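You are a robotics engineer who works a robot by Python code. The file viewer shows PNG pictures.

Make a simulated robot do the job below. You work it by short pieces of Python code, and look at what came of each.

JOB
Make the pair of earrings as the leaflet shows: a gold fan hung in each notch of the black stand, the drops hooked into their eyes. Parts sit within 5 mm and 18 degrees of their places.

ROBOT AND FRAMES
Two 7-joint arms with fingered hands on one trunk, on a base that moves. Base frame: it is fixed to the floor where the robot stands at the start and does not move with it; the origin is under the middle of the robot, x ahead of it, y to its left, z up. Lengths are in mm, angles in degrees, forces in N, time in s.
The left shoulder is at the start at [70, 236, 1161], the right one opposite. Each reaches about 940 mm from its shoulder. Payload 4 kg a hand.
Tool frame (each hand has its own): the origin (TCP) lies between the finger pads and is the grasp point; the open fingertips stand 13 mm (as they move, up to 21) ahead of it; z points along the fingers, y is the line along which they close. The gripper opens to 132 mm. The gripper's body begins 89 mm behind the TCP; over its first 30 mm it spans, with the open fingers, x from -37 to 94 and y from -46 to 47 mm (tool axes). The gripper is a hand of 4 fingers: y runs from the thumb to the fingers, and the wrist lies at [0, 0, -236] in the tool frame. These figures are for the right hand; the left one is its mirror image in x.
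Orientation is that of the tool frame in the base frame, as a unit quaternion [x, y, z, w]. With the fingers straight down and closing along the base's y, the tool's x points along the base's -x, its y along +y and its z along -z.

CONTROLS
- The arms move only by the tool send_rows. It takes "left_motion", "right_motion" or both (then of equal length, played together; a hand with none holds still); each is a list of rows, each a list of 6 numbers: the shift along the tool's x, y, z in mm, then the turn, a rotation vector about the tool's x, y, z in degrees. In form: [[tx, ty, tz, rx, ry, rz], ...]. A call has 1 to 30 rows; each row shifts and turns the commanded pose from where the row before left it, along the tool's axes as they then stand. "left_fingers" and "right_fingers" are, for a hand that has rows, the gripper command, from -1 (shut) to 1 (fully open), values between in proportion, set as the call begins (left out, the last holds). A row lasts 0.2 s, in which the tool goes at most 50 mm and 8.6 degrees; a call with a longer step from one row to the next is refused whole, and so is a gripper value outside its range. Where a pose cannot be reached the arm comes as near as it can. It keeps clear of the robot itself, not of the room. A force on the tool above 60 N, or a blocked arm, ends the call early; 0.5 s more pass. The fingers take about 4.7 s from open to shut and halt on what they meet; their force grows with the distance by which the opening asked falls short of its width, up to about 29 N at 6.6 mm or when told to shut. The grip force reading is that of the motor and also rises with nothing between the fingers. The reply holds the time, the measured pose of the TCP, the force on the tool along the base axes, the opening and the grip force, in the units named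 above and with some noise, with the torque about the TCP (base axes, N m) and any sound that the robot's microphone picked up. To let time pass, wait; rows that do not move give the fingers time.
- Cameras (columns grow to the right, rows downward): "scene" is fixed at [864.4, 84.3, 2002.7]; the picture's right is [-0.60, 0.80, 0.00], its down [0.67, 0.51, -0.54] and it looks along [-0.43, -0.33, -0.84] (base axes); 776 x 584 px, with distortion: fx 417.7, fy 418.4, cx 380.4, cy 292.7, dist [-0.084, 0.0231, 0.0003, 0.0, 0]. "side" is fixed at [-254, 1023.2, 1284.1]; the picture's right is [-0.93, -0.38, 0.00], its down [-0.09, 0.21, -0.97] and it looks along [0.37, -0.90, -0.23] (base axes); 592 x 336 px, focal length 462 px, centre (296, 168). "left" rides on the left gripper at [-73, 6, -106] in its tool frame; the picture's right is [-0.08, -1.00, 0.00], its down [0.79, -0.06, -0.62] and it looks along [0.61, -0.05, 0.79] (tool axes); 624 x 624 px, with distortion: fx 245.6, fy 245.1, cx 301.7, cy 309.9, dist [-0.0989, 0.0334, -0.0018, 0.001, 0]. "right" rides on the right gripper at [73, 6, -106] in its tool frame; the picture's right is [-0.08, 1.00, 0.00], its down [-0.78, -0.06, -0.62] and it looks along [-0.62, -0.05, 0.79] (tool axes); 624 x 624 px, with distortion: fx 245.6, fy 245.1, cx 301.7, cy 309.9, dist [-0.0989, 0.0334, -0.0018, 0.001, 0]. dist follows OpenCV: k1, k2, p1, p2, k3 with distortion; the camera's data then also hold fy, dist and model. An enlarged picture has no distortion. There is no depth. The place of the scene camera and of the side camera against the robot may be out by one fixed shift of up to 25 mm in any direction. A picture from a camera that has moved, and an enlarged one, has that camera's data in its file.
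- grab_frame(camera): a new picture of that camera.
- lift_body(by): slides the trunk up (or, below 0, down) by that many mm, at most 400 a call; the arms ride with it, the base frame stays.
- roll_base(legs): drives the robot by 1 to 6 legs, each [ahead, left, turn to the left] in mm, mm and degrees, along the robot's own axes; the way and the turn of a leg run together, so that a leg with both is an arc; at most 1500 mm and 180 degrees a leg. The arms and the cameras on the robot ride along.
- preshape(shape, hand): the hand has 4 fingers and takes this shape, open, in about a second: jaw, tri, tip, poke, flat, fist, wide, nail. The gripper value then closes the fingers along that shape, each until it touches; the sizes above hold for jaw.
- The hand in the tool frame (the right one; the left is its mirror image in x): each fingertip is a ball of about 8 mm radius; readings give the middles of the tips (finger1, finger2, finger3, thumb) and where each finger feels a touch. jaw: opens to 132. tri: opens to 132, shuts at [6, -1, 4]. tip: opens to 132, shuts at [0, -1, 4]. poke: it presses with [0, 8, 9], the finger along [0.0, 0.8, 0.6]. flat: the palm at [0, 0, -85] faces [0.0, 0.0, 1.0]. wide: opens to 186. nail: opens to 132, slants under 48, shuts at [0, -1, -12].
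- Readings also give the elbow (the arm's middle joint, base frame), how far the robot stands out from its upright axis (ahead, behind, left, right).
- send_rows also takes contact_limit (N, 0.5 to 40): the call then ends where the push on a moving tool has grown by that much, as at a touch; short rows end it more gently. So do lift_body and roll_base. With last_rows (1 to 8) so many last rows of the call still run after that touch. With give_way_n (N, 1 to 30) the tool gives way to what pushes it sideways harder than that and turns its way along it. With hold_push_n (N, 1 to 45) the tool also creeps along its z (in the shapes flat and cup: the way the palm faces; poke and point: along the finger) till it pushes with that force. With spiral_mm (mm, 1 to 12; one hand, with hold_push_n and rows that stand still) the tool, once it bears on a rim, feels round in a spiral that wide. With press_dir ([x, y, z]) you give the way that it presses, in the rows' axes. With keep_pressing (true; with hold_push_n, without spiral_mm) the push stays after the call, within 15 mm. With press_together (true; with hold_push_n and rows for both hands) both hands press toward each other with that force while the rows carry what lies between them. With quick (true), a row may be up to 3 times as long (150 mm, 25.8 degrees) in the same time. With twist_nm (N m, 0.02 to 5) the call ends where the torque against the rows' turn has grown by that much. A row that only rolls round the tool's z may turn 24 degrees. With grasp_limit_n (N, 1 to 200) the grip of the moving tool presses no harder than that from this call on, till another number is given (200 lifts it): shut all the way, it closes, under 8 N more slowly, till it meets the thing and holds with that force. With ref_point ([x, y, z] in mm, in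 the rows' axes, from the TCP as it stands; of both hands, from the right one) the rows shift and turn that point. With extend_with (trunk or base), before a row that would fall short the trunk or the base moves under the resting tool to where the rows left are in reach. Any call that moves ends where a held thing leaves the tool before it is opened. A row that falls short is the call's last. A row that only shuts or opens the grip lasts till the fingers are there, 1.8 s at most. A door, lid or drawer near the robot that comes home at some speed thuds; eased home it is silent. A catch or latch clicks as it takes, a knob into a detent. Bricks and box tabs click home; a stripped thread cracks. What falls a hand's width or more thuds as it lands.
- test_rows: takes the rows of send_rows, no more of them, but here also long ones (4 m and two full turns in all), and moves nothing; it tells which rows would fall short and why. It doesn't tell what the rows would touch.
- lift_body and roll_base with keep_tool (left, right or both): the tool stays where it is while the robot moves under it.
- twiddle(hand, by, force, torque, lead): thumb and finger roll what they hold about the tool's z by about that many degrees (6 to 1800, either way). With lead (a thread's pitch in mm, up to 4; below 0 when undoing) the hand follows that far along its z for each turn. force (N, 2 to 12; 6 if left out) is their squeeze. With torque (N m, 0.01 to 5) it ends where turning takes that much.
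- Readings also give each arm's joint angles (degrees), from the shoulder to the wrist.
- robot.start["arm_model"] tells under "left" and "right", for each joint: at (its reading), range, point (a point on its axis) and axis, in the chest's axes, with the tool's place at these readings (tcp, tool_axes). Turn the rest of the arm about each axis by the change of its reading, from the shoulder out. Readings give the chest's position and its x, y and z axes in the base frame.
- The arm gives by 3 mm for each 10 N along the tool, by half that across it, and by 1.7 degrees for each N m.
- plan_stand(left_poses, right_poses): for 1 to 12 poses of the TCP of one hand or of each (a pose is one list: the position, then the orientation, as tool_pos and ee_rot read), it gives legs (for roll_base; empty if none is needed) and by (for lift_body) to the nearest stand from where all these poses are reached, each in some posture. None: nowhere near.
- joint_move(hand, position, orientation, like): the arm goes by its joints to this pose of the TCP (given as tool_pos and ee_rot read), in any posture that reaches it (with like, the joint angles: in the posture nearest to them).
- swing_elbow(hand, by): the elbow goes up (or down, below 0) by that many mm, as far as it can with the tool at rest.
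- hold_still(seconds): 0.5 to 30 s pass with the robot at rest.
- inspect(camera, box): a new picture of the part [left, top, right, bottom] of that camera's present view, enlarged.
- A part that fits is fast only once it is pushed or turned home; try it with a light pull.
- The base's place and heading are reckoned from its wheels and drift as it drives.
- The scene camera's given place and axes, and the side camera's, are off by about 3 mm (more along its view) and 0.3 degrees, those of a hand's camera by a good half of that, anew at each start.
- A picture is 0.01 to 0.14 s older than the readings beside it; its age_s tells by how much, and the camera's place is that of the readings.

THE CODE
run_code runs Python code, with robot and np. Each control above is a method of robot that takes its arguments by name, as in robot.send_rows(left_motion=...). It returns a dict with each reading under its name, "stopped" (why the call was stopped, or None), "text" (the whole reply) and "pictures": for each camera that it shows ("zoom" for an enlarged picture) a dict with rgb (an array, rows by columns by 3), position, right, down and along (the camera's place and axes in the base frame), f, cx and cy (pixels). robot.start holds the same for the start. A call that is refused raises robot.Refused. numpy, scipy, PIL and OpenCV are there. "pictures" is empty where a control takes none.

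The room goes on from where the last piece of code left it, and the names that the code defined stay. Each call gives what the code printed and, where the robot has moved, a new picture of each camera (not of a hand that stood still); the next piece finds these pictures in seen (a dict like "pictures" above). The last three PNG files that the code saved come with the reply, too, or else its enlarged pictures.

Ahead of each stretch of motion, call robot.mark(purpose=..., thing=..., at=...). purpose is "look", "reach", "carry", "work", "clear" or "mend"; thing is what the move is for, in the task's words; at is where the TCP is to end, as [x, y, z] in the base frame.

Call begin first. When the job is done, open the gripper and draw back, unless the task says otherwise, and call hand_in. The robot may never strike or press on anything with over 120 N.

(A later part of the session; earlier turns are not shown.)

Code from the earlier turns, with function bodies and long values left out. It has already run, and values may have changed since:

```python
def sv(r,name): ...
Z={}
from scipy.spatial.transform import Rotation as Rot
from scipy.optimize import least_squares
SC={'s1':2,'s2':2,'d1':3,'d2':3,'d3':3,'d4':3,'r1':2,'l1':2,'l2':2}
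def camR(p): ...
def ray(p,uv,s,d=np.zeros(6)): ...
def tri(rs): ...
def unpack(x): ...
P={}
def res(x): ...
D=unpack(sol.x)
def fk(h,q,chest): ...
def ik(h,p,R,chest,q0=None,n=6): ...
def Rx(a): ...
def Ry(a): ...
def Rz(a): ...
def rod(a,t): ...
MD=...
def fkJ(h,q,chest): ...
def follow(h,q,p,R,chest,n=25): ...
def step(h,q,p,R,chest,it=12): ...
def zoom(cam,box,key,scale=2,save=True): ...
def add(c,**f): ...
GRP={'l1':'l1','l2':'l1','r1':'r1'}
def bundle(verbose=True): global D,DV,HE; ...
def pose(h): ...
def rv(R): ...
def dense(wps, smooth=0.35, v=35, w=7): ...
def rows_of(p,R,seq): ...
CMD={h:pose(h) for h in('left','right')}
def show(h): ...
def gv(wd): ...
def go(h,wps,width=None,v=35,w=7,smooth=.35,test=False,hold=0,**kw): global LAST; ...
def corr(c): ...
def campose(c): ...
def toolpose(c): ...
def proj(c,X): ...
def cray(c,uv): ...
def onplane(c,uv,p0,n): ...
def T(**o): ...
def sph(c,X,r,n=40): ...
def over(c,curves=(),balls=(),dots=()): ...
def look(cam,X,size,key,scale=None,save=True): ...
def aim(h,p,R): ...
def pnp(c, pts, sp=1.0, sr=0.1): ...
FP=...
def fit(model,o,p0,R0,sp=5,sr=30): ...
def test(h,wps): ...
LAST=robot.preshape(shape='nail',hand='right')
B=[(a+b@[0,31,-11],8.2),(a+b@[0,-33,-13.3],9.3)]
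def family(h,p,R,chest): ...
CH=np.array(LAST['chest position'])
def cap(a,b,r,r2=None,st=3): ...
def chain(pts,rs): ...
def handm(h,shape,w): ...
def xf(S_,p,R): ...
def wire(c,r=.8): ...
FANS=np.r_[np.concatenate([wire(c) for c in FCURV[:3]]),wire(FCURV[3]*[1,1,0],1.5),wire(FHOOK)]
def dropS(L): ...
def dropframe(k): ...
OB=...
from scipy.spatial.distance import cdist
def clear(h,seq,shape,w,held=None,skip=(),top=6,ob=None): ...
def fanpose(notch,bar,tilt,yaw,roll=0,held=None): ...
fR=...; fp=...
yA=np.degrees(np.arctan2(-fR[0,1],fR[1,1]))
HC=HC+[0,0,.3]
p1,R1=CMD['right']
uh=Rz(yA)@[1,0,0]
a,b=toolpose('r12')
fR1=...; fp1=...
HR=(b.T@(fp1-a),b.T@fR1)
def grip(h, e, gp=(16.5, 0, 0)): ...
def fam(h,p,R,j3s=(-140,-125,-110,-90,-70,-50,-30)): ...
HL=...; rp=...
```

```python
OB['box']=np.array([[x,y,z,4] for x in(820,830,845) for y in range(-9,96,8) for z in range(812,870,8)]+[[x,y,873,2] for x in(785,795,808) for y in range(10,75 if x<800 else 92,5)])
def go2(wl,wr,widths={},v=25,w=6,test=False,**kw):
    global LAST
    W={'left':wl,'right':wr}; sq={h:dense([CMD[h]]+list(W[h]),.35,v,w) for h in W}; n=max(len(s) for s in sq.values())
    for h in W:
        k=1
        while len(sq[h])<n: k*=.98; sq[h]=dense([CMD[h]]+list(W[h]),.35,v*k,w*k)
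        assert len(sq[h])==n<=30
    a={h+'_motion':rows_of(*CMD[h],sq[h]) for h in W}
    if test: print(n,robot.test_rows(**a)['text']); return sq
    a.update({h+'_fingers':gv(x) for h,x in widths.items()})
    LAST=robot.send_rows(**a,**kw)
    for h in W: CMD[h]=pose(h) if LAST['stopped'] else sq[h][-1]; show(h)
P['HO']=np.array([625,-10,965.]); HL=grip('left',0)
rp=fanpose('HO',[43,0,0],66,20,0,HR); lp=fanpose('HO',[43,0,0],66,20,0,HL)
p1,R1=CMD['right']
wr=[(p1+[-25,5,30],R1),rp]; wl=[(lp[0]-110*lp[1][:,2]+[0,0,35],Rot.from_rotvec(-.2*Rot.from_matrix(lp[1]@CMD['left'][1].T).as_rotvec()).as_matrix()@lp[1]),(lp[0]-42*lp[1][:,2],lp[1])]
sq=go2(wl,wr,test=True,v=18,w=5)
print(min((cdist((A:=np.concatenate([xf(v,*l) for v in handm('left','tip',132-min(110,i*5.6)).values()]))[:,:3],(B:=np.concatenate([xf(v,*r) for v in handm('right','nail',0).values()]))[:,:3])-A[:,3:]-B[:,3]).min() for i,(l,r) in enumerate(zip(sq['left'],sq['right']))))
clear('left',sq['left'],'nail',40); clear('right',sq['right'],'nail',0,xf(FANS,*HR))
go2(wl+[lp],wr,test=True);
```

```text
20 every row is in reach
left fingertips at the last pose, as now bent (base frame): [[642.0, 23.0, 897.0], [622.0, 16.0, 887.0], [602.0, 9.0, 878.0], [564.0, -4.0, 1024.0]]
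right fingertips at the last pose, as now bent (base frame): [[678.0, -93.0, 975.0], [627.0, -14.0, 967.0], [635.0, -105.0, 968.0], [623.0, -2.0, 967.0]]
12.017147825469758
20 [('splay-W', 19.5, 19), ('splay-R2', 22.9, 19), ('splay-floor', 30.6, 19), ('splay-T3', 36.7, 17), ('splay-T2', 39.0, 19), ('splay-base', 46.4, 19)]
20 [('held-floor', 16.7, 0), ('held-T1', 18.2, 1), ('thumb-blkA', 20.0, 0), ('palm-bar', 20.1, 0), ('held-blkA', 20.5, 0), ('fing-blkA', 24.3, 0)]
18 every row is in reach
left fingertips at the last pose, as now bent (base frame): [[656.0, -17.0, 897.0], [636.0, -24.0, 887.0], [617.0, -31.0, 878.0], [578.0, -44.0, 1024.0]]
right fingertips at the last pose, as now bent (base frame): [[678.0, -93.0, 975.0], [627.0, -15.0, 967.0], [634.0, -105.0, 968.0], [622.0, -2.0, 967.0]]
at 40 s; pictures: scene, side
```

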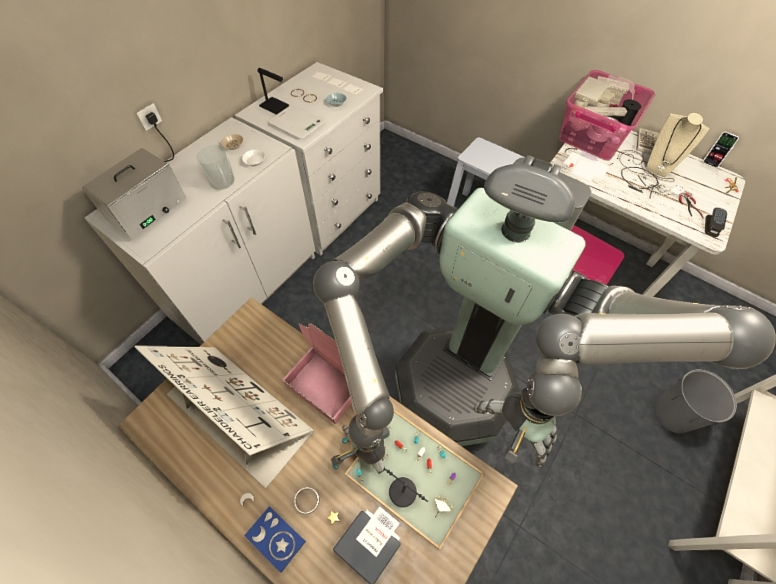

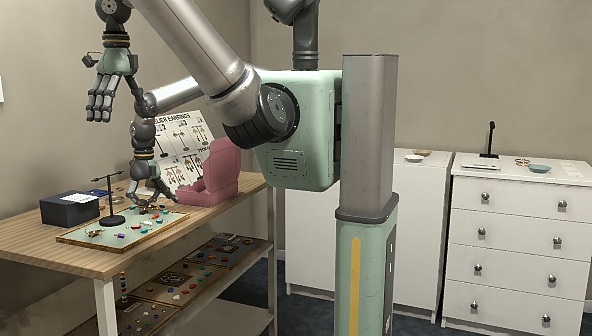

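```python
LAST=robot.preshape(shape='nail',hand='left')
robot.mark(purpose='carry',thing='gold fan',at=[float(x) for x in rp[0]])
wl[1]=(lp[0]-45*lp[1][:,2],lp[1])
go2(wl,wr,{'left':20},v=18,w=5)
C=lp[0]-11*lp[1][:,2]
look('left',C-15*lp[1][:,2],100,'l4',2); look('right',C,70,'r12',1.5); look('scene',C-15*lp[1][:,2],100,'s6',1.5)
```

```text
t 45.3 stop None pos [589.1  13.3 953.3] err [-1.89 -0.19 -0.28] [-0.26 -0.09  0.09] F [0.0, -0.1, -0.8] w 20.0 gf 0.1 
 tips [[-23.5, 104.2, -13.1], [-0.2, 18.0, -11.1], [23.1, 103.1, -12.9], [0.4, -20.4, -12.3]] q [82.7, 67.3, -123.4, 121.1, 26.1, 20.6, -137.6] elbow [323.6, 486.4, 1124.8] chest [103.5, -59.0, 1160.1]
 > right_touch: [-, [0.7, -0.4, -9.9], -, [0.8, -2.6, -10.1]]
 > left joints allow a turn about the tool's z of: [40.0, -310.0]
 > right joints allow a turn about the tool's z of: [280.0, -80.0]
t 45.3 stop None pos [627.2 -10.  954.1] err [ 0.28  1.45 -1.65] [-0.05  0.17 -0.17] F [0.7, 0.4, -0.7] w 0.1 gf 3.1 
 tips [[22.9, 96.1, -6.1], [0.5, 5.1, -11.0], [-23.8, 93.4, -3.3], [-0.8, -8.7, -12.6]] q [123.9, -3.9, -115.1, 88.9, -68.7, 26.2, -108.4] elbow [462.9, -241.6, 1339.4] chest [103.5, -59.0, 1160.1]
 > right_touch: [-, [0.7, -0.4, -9.9], -, [0.8, -2.6, -10.1]]
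 > left joints allow a turn about the tool's z of: [40.0, -310.0]
 > right joints allow a turn about the tool's z of: [280.0, -80.0]
at 45 s; pictures: scene, right, left, side, l4.png, r12.png, s6.png
```

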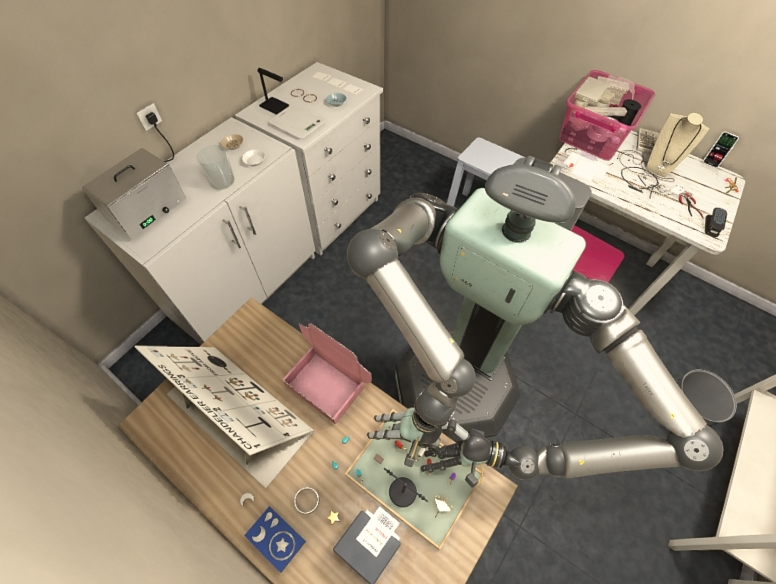

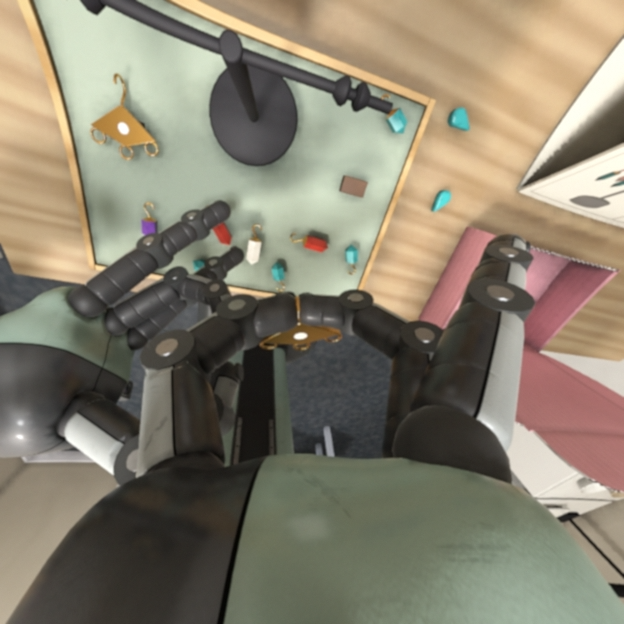

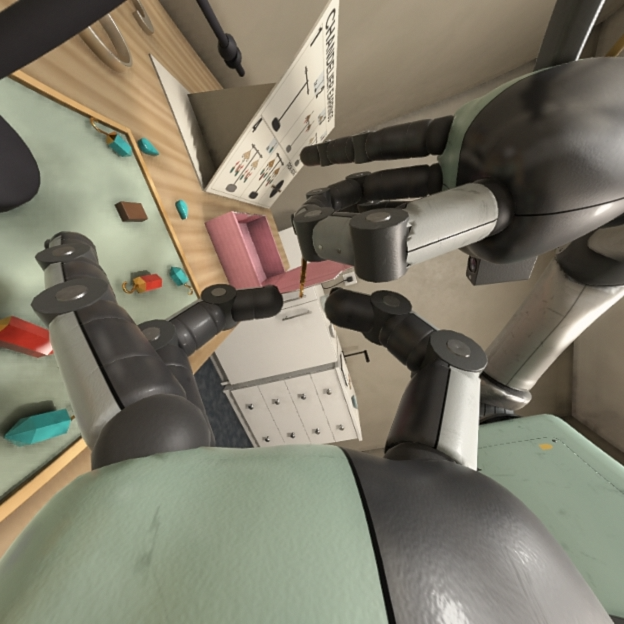

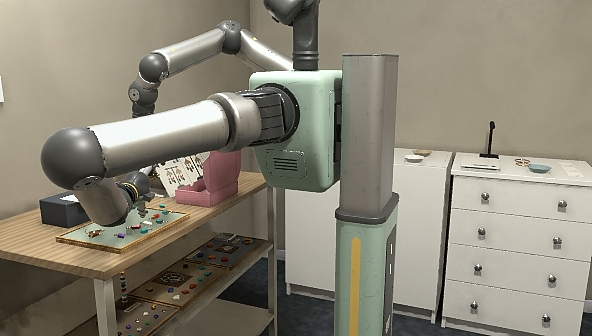

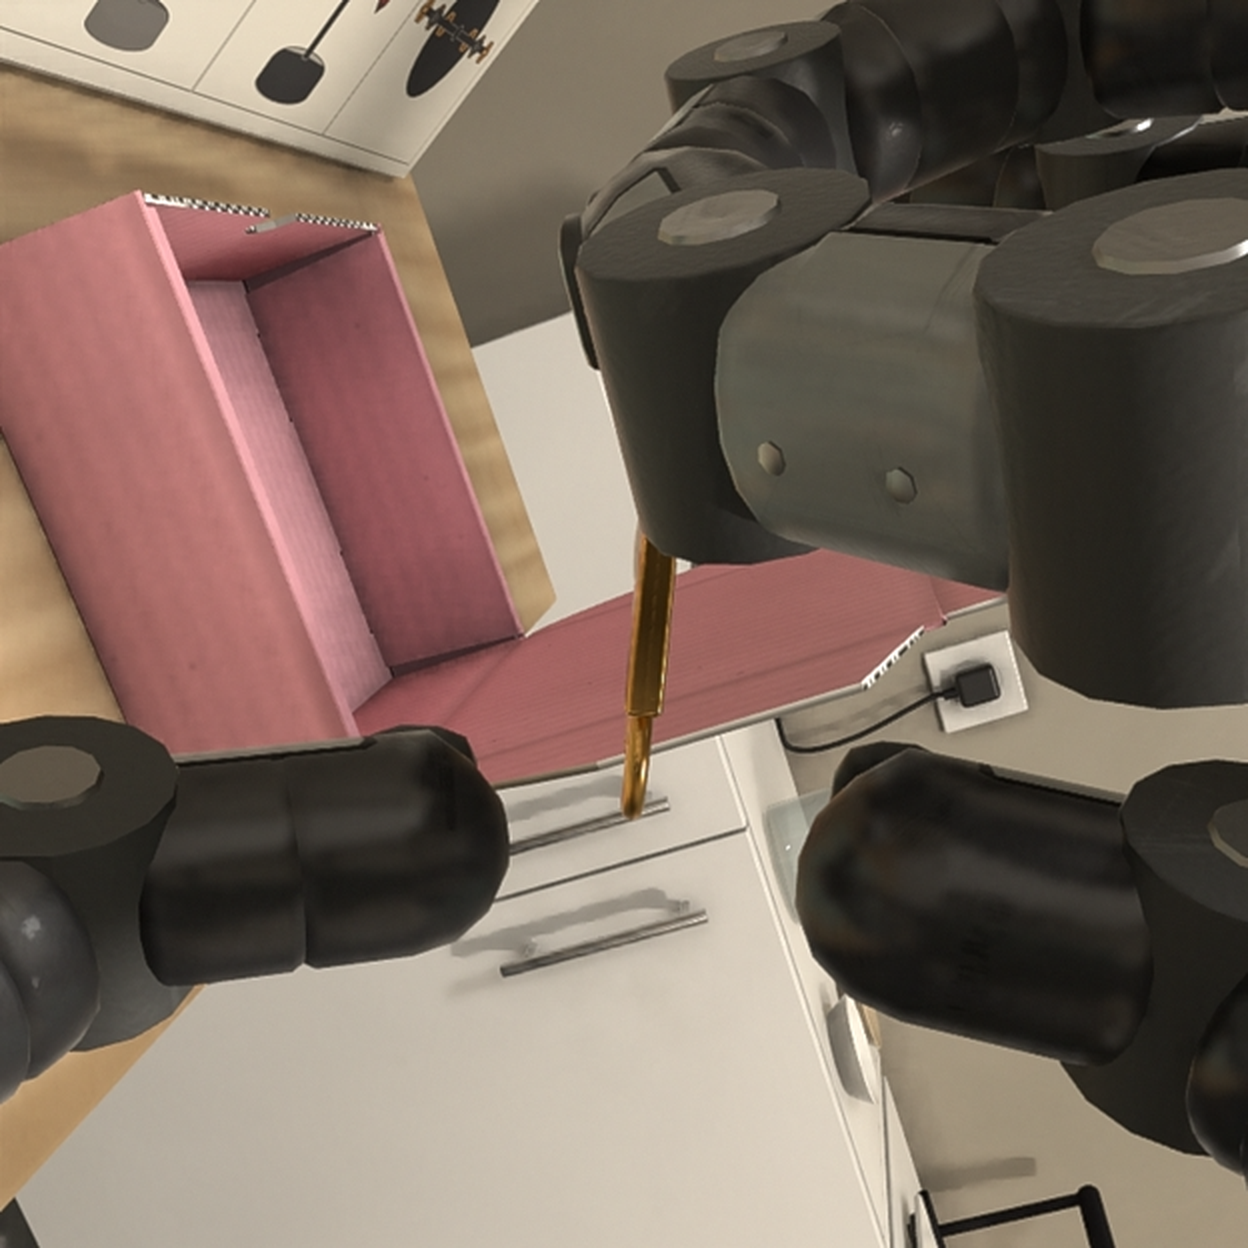

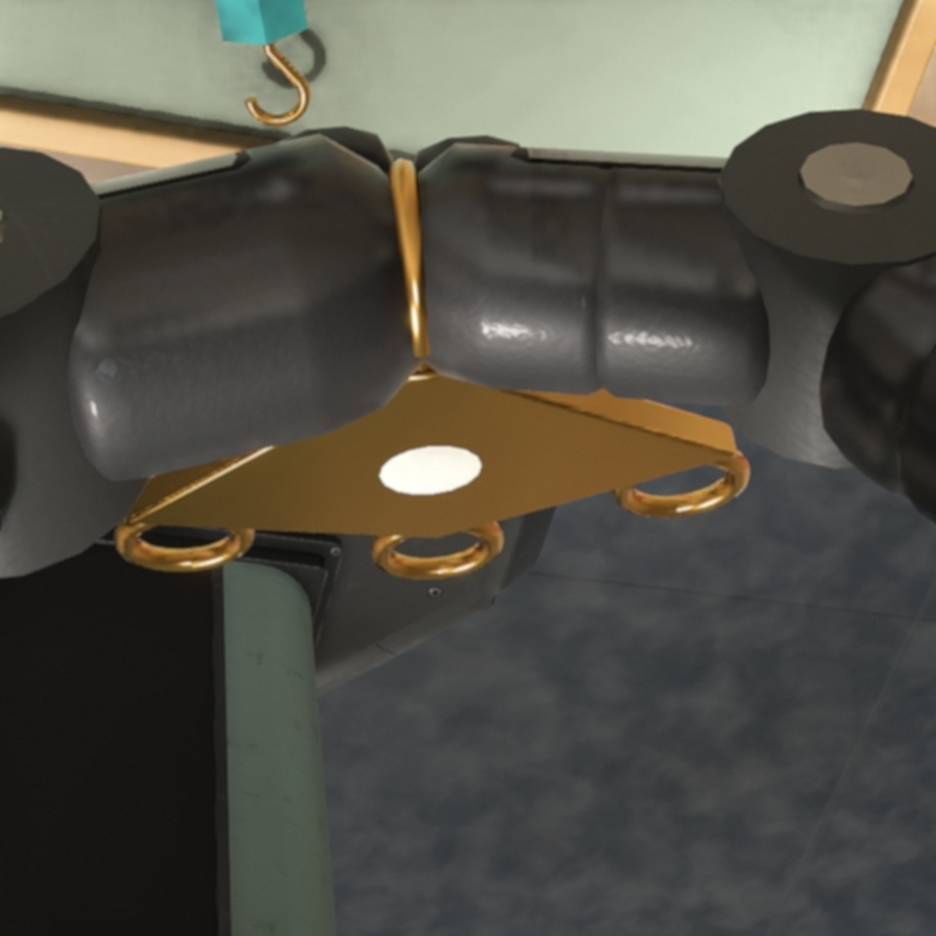

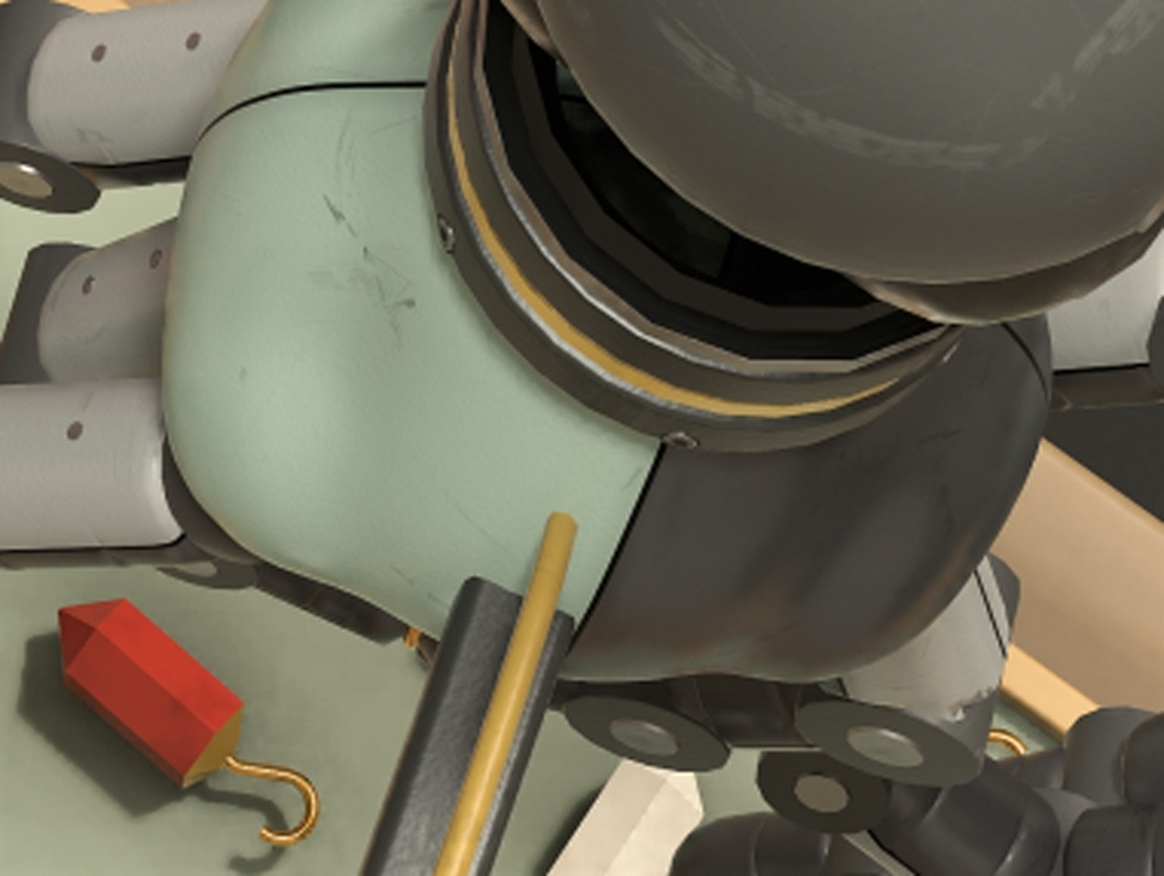

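```python
FP['c2b']=[13.4,23.2,-1.5]; FP['r2x']=[7-5.6*.87,20.1+5.6*.49,0]; FP['c0b']=[13.4,-23.2,-1.5]; FP['r0x']=[7-5.6*.87,-20.1-5.6*.49,0]
a,b=toolpose('r12')
fp1,fR1=fit(FP,{'r12':dict(r0=(682,481),r1=(438,547),r2=(186,538),dot=(430,470),c0=(734,452),c2=(128,523),end=(420,345))},a+b@HR[0],b@HR[1])
al,bl=toolpose('l4'); print(bl.T@(fp1+fR1@[16.5,0,0]-al),rv(bl.T@fR1@HL[1].T))
print(proj('l4',[fp1+fR1@np.array(FP[k]) for k in('c2','c2b','r2x')]))
for n,uv in (('finger',(388,848)),('thumb',(938,888))): print(n,bl.T@(onplane('l4',uv,al,bl[:,0])-al))
print(bl.T@(onplane('l4',(645,715),fp1+fR1@[13.4,23.2,0],fR1[:,1])-al), bl.T@(fp1+fR1@[13.4,23.2,0]-al))
zoom('left',[70,10,290,310],'l5',2); zoom('right',[60,0,440,300],'r13',2);
```

```text
fit res mm [ 0.1 -0.1 -0.  -0.2 -0.2 -0.   0.1  0.  -0.1  0.2  0.2  0.2 -0.  -0.1]
[-2.66  1.23 32.58] [1.98 0.13 1.66]
[[632.34 722.29]
 [594.14 718.21]
 [600.38 834.28]]
finger [ 0.   17.52 -9.54]
thumb [  0.   -20.69 -10.39]
[-0.34 -0.31  9.3 ] [0.37 2.12 9.39]
at 45 s; pictures: l5.png, r13.png
```

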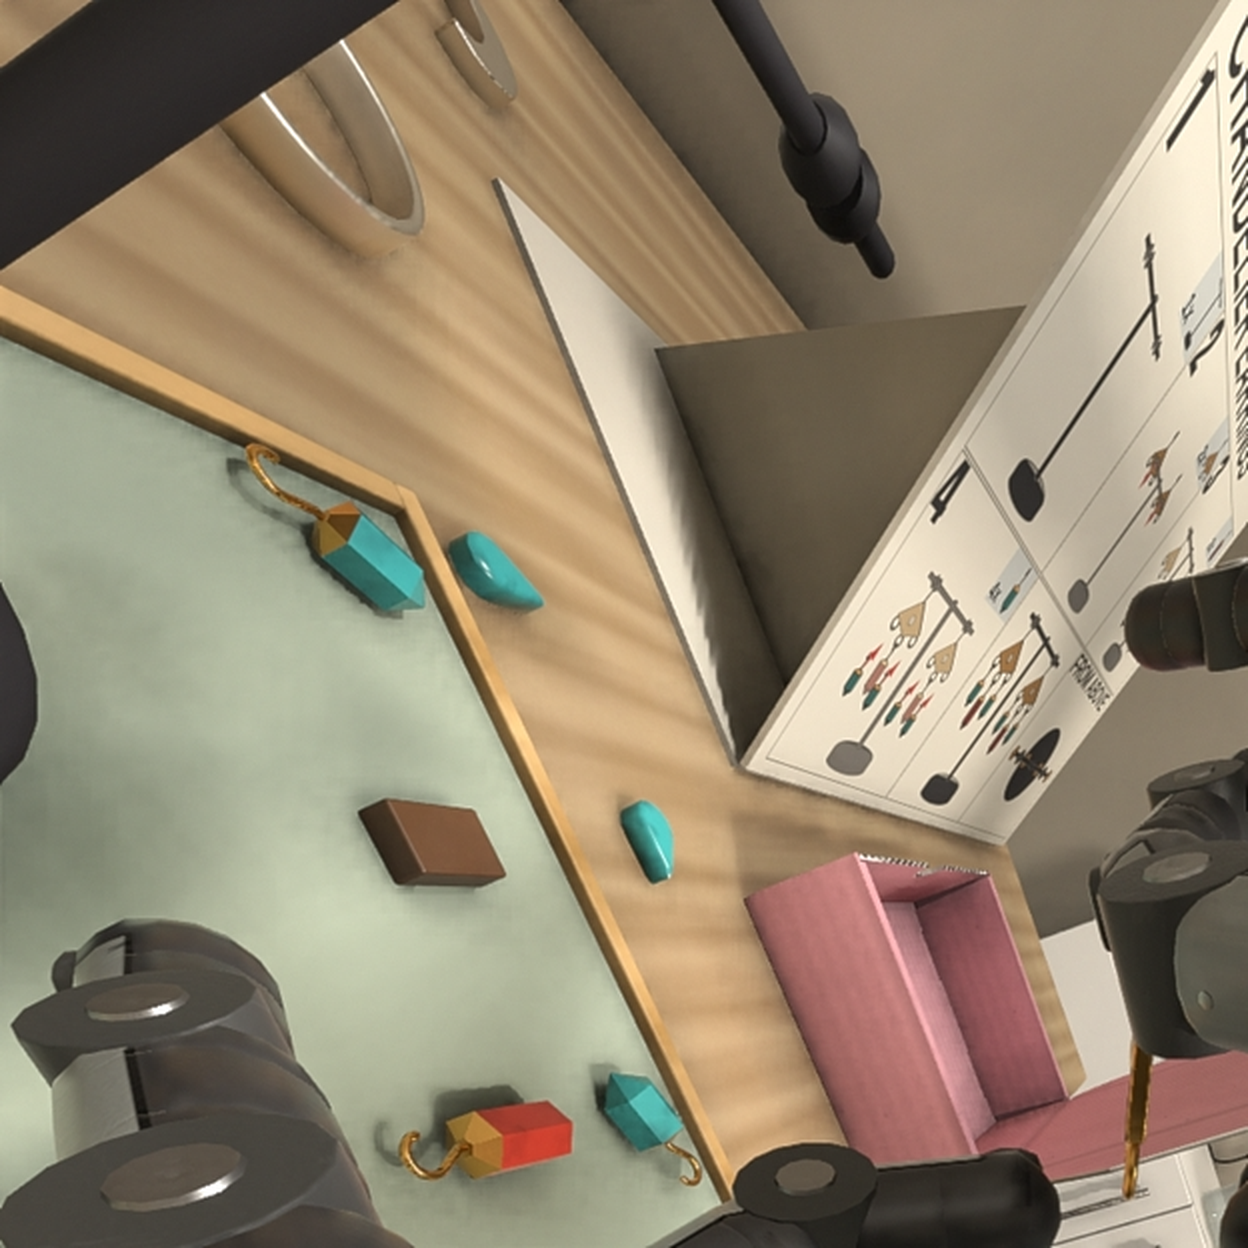

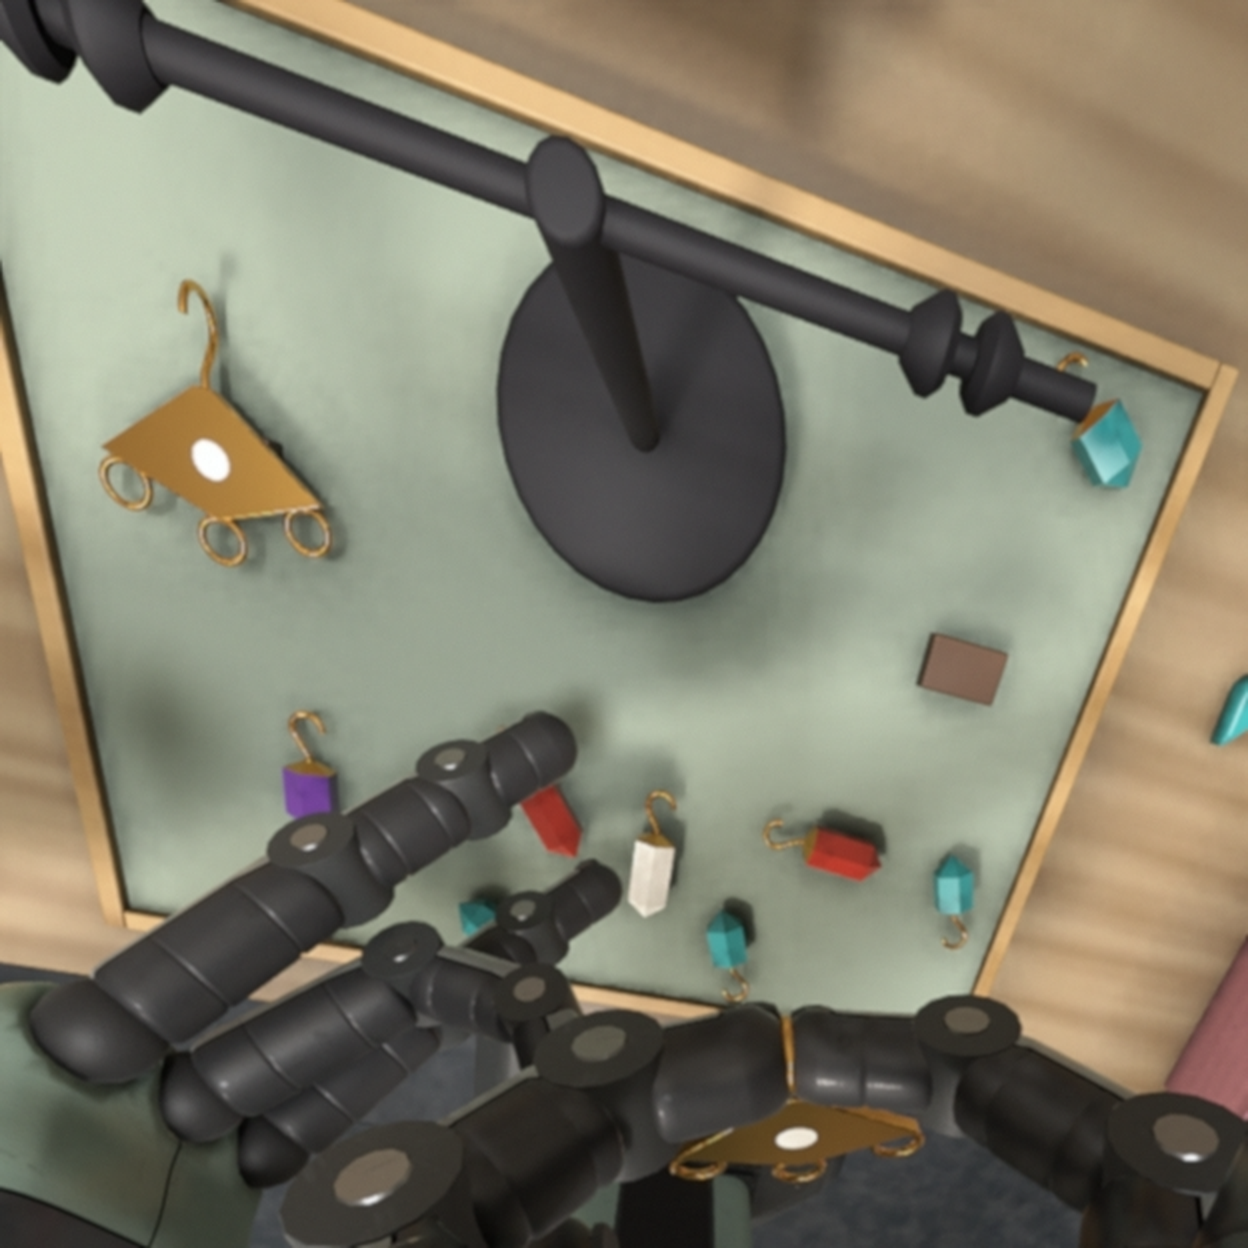

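```python
add('r13',post=(566,190),nA=(964,354),endA=(1091,402),FBr0=(308,533),FBr1=(222,540),FBr2=(126,482),FBc2=(102,446),R2tip=(575,855),Wtip=(646,916),T2tip=(725,910),T1tip=(954,854),Pend=(322,734),Wend=(674,808),R1end=(783,823))
add('l5',endA=(883,265),T4root=(323,516),T4end=(275,462),R1end=(418,1137),R1root=(468,1146),T1end=(683,1180),T4tip=(423,606))
GRP['l4']='l5'
for k in ('r12','l4'): Z[k+'_']=Z[k]; SC[k+'_']=SC[k]
gl=np.array([-1,-.9,-11.3]); tgt=np.array([-3.3,-1.2,32.5]); dR=Rot.from_rotvec(np.radians([1.8,0,1.2])).as_matrix()
p1,R1=CMD['left']; q=(p1+R1@tgt-R1@dR@gl,R1@dR)
robot.mark(purpose='reach',thing='gold fan',at=[float(x) for x in q[0]])
go('left',[q],v=12)
look('left',C,70,'l4',1.5); look('right',C,70,'r12',1.5)
```

```text
t 47.5 stop None pos [607.5 -26.5 957.1] err [-0.23  0.56  2.  ] [-0.09  0.12  0.22] F [0.8, -0.6, -0.2] w 20.0 gf 0.1 
 tips [[-23.5, 104.2, -13.1], [-0.2, 18.0, -11.1], [23.1, 103.1, -12.9], [0.4, -20.4, -12.3]] q [80.4, 59.7, -120.3, 118.0, 28.2, 16.9, -137.3] elbow [363.1, 464.4, 1112.4] chest [103.9, -59.2, 1160.1]
 > right_touch: [-, [0.7, -0.5, -10.4], -, [1.1, -1.6, -9.9]]
 > left joints allow a turn about the tool's z of: [40.0, -310.0]
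at 47 s; pictures: scene, left, side, l4.png, r12.png
```

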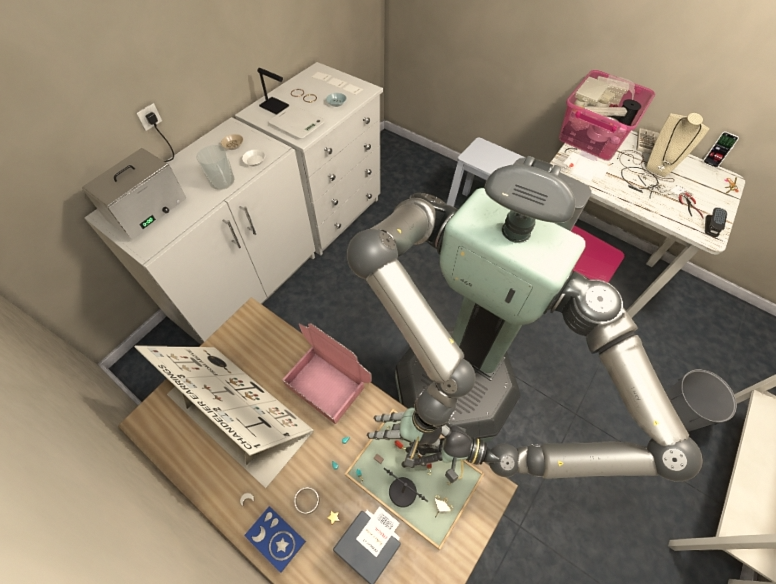

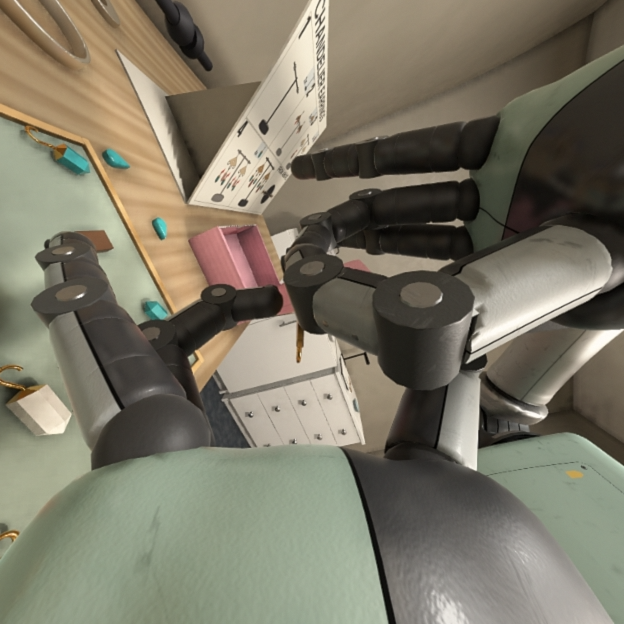

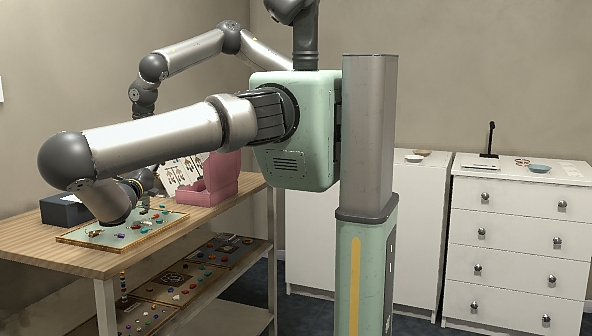

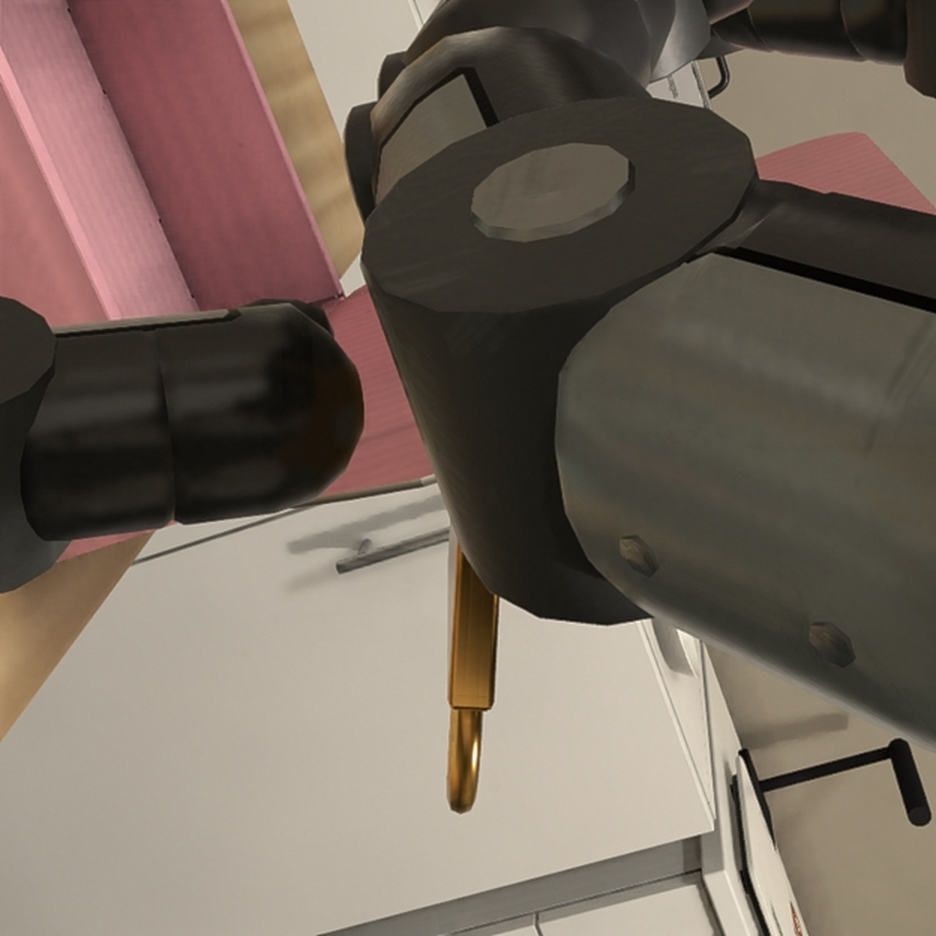

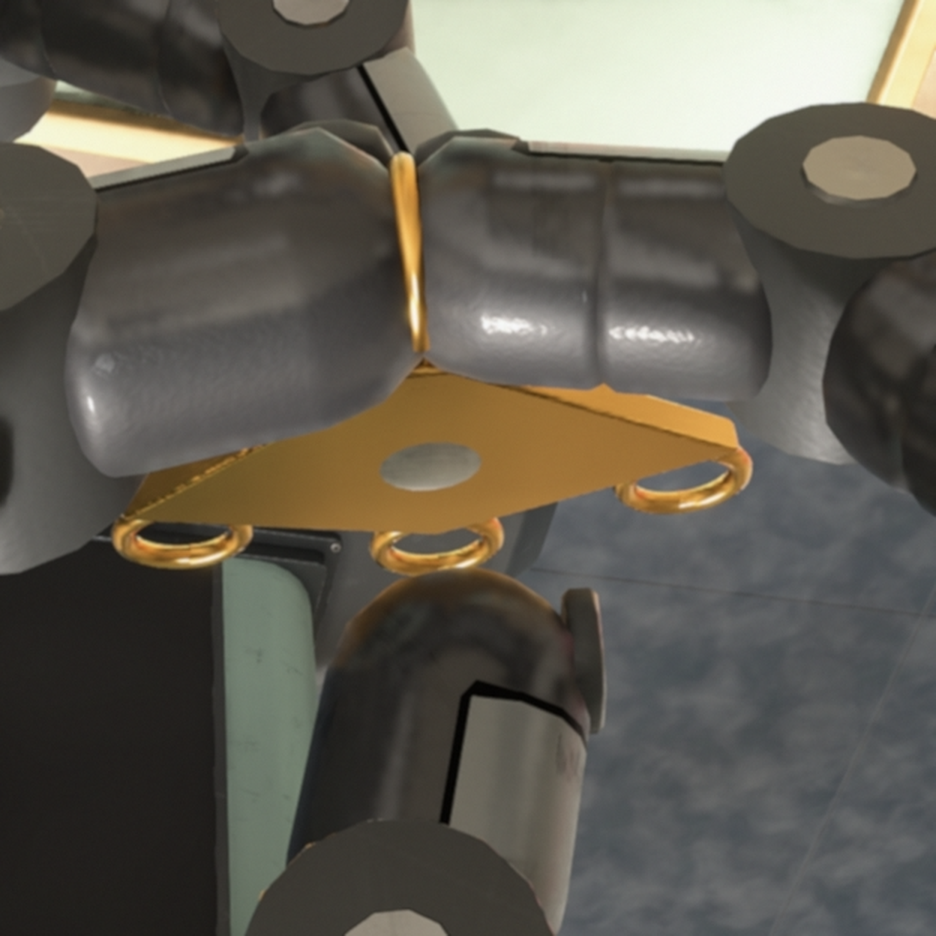

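```python
al,bl=toolpose('l4')
cc=bl.T@(onplane('l4',(471,708),al+bl@[0,0,-11.3-23.2],bl[:,2])-al); print('corner in left tool',cc)
X=onplane('r12',(457,700),fp1+fR1@[0,0,19.4],fR1[:,2]); print('thumb in fan',fR1.T@(X-fp1))
X=onplane('r12',(457,700),fp1+fR1@[16.5,0,0],fR1[:,0]); print('thumb in fan',fR1.T@(X-fp1))
print(bl.T@(onplane('l4',(260,410),al-bl[:,0],bl[:,0])-al))
```

```text
corner in left tool [  3.87   0.77 -34.5 ]
thumb in fan [16.94  0.07 19.4 ]
thumb in fan [16.5   0.07 19.24]
[ -1.    16.75 -10.48]
at 47 s; pictures: none, as the robot has not moved
```

```python
p1,R1=CMD['left']
go('left',[(p1+R1@[.4,1.3,0],R1)],width=0,hold=3,grasp_limit_n=3); show('right')
look('left',C,70,'l4',1.5); look('right',C,70,'r12',1.5)
```

```text
t 49.6 stop None pos [608.  -27.5 955.8] err [ 0.08 -0.47  2.04] [-0.05  0.12  0.07] F [0.7, -0.2, -0.3] w 0.1 gf 3.0 
 tips [[-22.8, 93.1, -3.9], [0.1, 6.6, -11.2], [23.1, 92.9, -3.8], [0.3, -9.5, -11.9]] q [80.2, 59.6, -120.3, 118.0, 28.3, 16.9, -137.4] elbow [363.1, 464.4, 1112.4] chest [103.9, -59.1, 1160.1]
 > left_mean force: [0.1, 0.03, 0.16]
 > left_touch: [-, [0.3, -0.5, -11.2], -, [0.9, -3.1, -11.9]]
 > right_mean force: [-0.05, 0.36, 0.37]
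 > right_touch: [-, [1.1, -0.7, -10.1], -, [0.2, -2.3, -11.1]]
 > left joints allow a turn about the tool's z of: [40.0, -310.0]
t 49.6 stop None pos [627.3  -9.9 954.1] err [ 0.38  1.55 -1.65] [-0.05  0.17 -0.17] F [0.1, 0.0, 0.3] w 0.1 gf 2.9 
 tips [[22.9, 96.1, -6.1], [0.0, 3.5, -10.6], [-23.8, 93.4, -3.3], [-0.8, -8.7, -12.6]] q [123.9, -3.9, -115.0, 88.8, -68.7, 26.3, -108.3] elbow [464.4, -241.3, 1341.2] chest [103.9, -59.1, 1160.1]
 > left_mean force: [0.1, 0.03, 0.16]
 > left_touch: [-, [0.3, -0.5, -11.2], -, [0.9, -3.1, -11.9]]
 > right_mean force: [-0.05, 0.36, 0.37]
 > right_touch: [-, [1.1, -0.7, -10.1], -, [0.2, -2.3, -11.1]]
 > left joints allow a turn about the tool's z of: [40.0, -310.0]
at 50 s; pictures: scene, left, side, l4.png, r12.png
```

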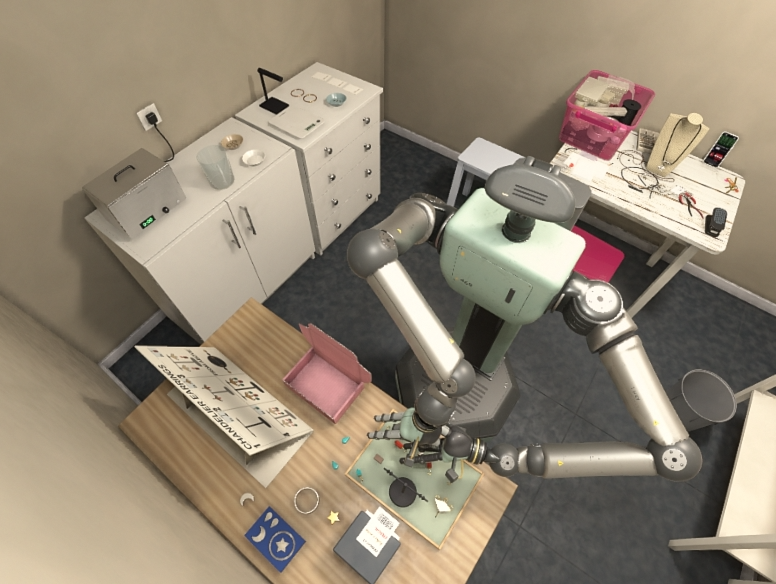

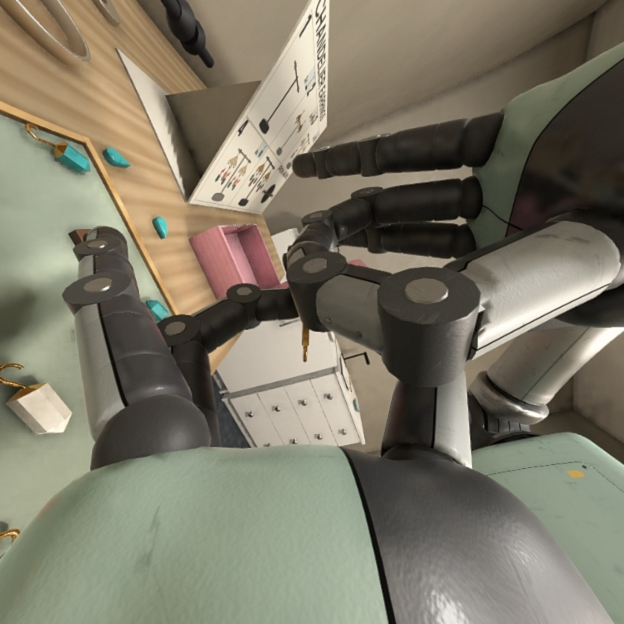

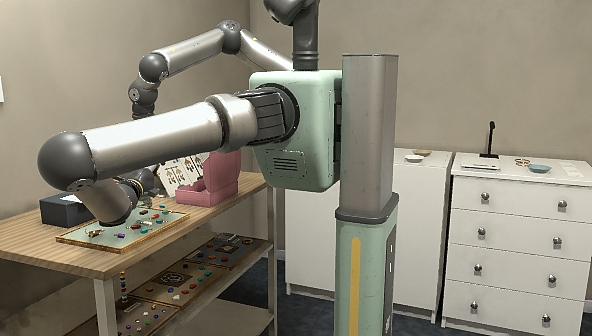

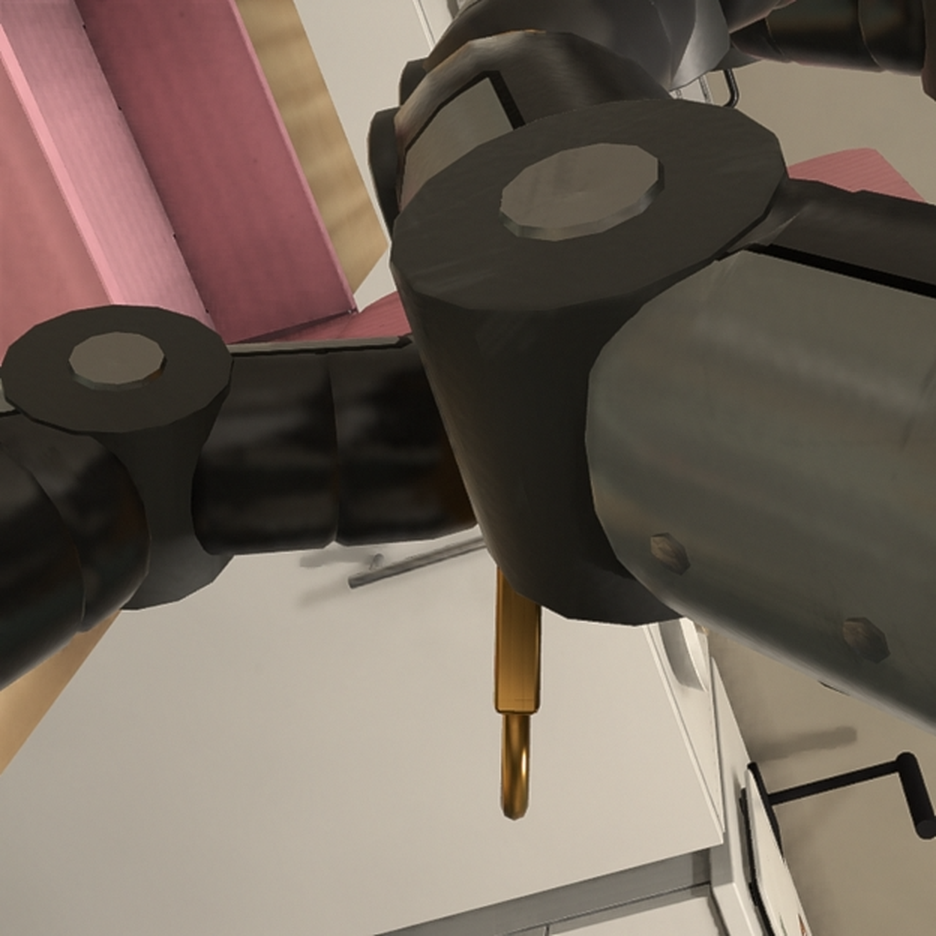

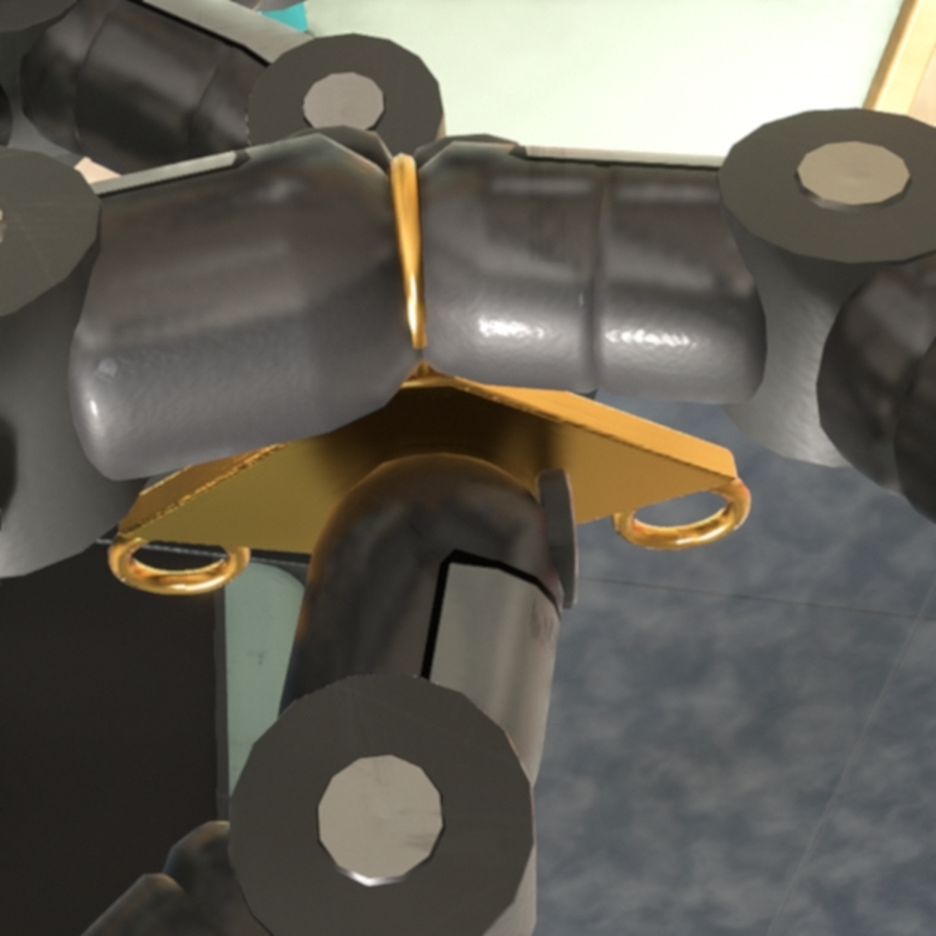

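```python
p1,R1=CMD['right']
robot.mark(purpose='clear',thing='gold fan',at=[562,-50,1085])
go('right',[],width=12,hold=1)
go('right',[(p1+[2,0,26],R1),(p1+[8,-45,55],R1)],v=14)
a,b=pose('left'); look('left',a+b@[-12,0,-11],80,'l4',1.5); look('right',C+[10,0,5],90,'r12',2)
for u,v in(((388,121),(1425,65)),((516,208),(1325,92)),((556,257),(1241,226))): print(tri([ray(Z['stb'],u,1.5,D['s']),ray(Z['dsb'],v,3,D['d'])]))
```

```text
t 51.3 stop None pos [627.4  -9.9 953.9] err [ 0.48  1.55 -1.85] [-0.05  0.17 -0.17] F [0.5, -0.9, 0.1] w 11.9 gf 0.1 
 tips [[23.4, 98.6, -9.4], [-0.2, 14.5, -11.1], [-22.6, 100.8, -11.5], [0.5, -15.3, -12.1]] q [123.9, -3.9, -115.1, 88.8, -68.7, 26.2, -108.3] elbow [463.4, -241.0, 1340.4] chest [103.9, -59.1, 1160.1]
 > left_mean force: [0.07, 0.03, 0.05]
 > left_touch: [-, [-0.4, 0.1, -11.3], -, [-0.1, -2.4, -11.9]]
 > right_mean force: [-0.13, -0.04, 0.08]
 > right joints allow a turn about the tool's z of: [280.0, -80.0]
t 53.2 stop None pos [ 636.   -56.  1012.3] err [1.08 0.45 1.55] [-0.05  0.17 -0.17] F [0.7, 0.4, -0.2] w 12.0 gf 0.2 
 tips [[23.4, 98.6, -9.4], [-0.2, 14.5, -11.1], [-23.0, 101.1, -10.7], [0.5, -15.3, -12.1]] q [129.8, 3.0, -114.5, 91.5, -71.7, 30.6, -113.8] elbow [448.5, -283.7, 1372.3] chest [103.9, -59.4, 1160.1]
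 > left_touch: [-, [0.3, 0.5, -10.8], -, [0.2, -2.9, -11.7]]
 > right joints allow a turn about the tool's z of: [290.0, -80.0]
(array([ 551.61, -391.7 , 1015.69]), [array([ 0.16,  0.11, -0.11]), array([-0.16, -0.11,  0.11])])
(array([ 539.51, -243.7 , 1018.31]), [array([-8.45, -6.19,  4.71]), array([ 8.45,  6.19, -4.71])])
(array([ 548.05, -192.54,  960.82]), [array([ 0.37,  0.29, -0.19]), array([-0.37, -0.29,  0.19])])
at 53 s; pictures: scene, right, side, l4.png, r12.png
```

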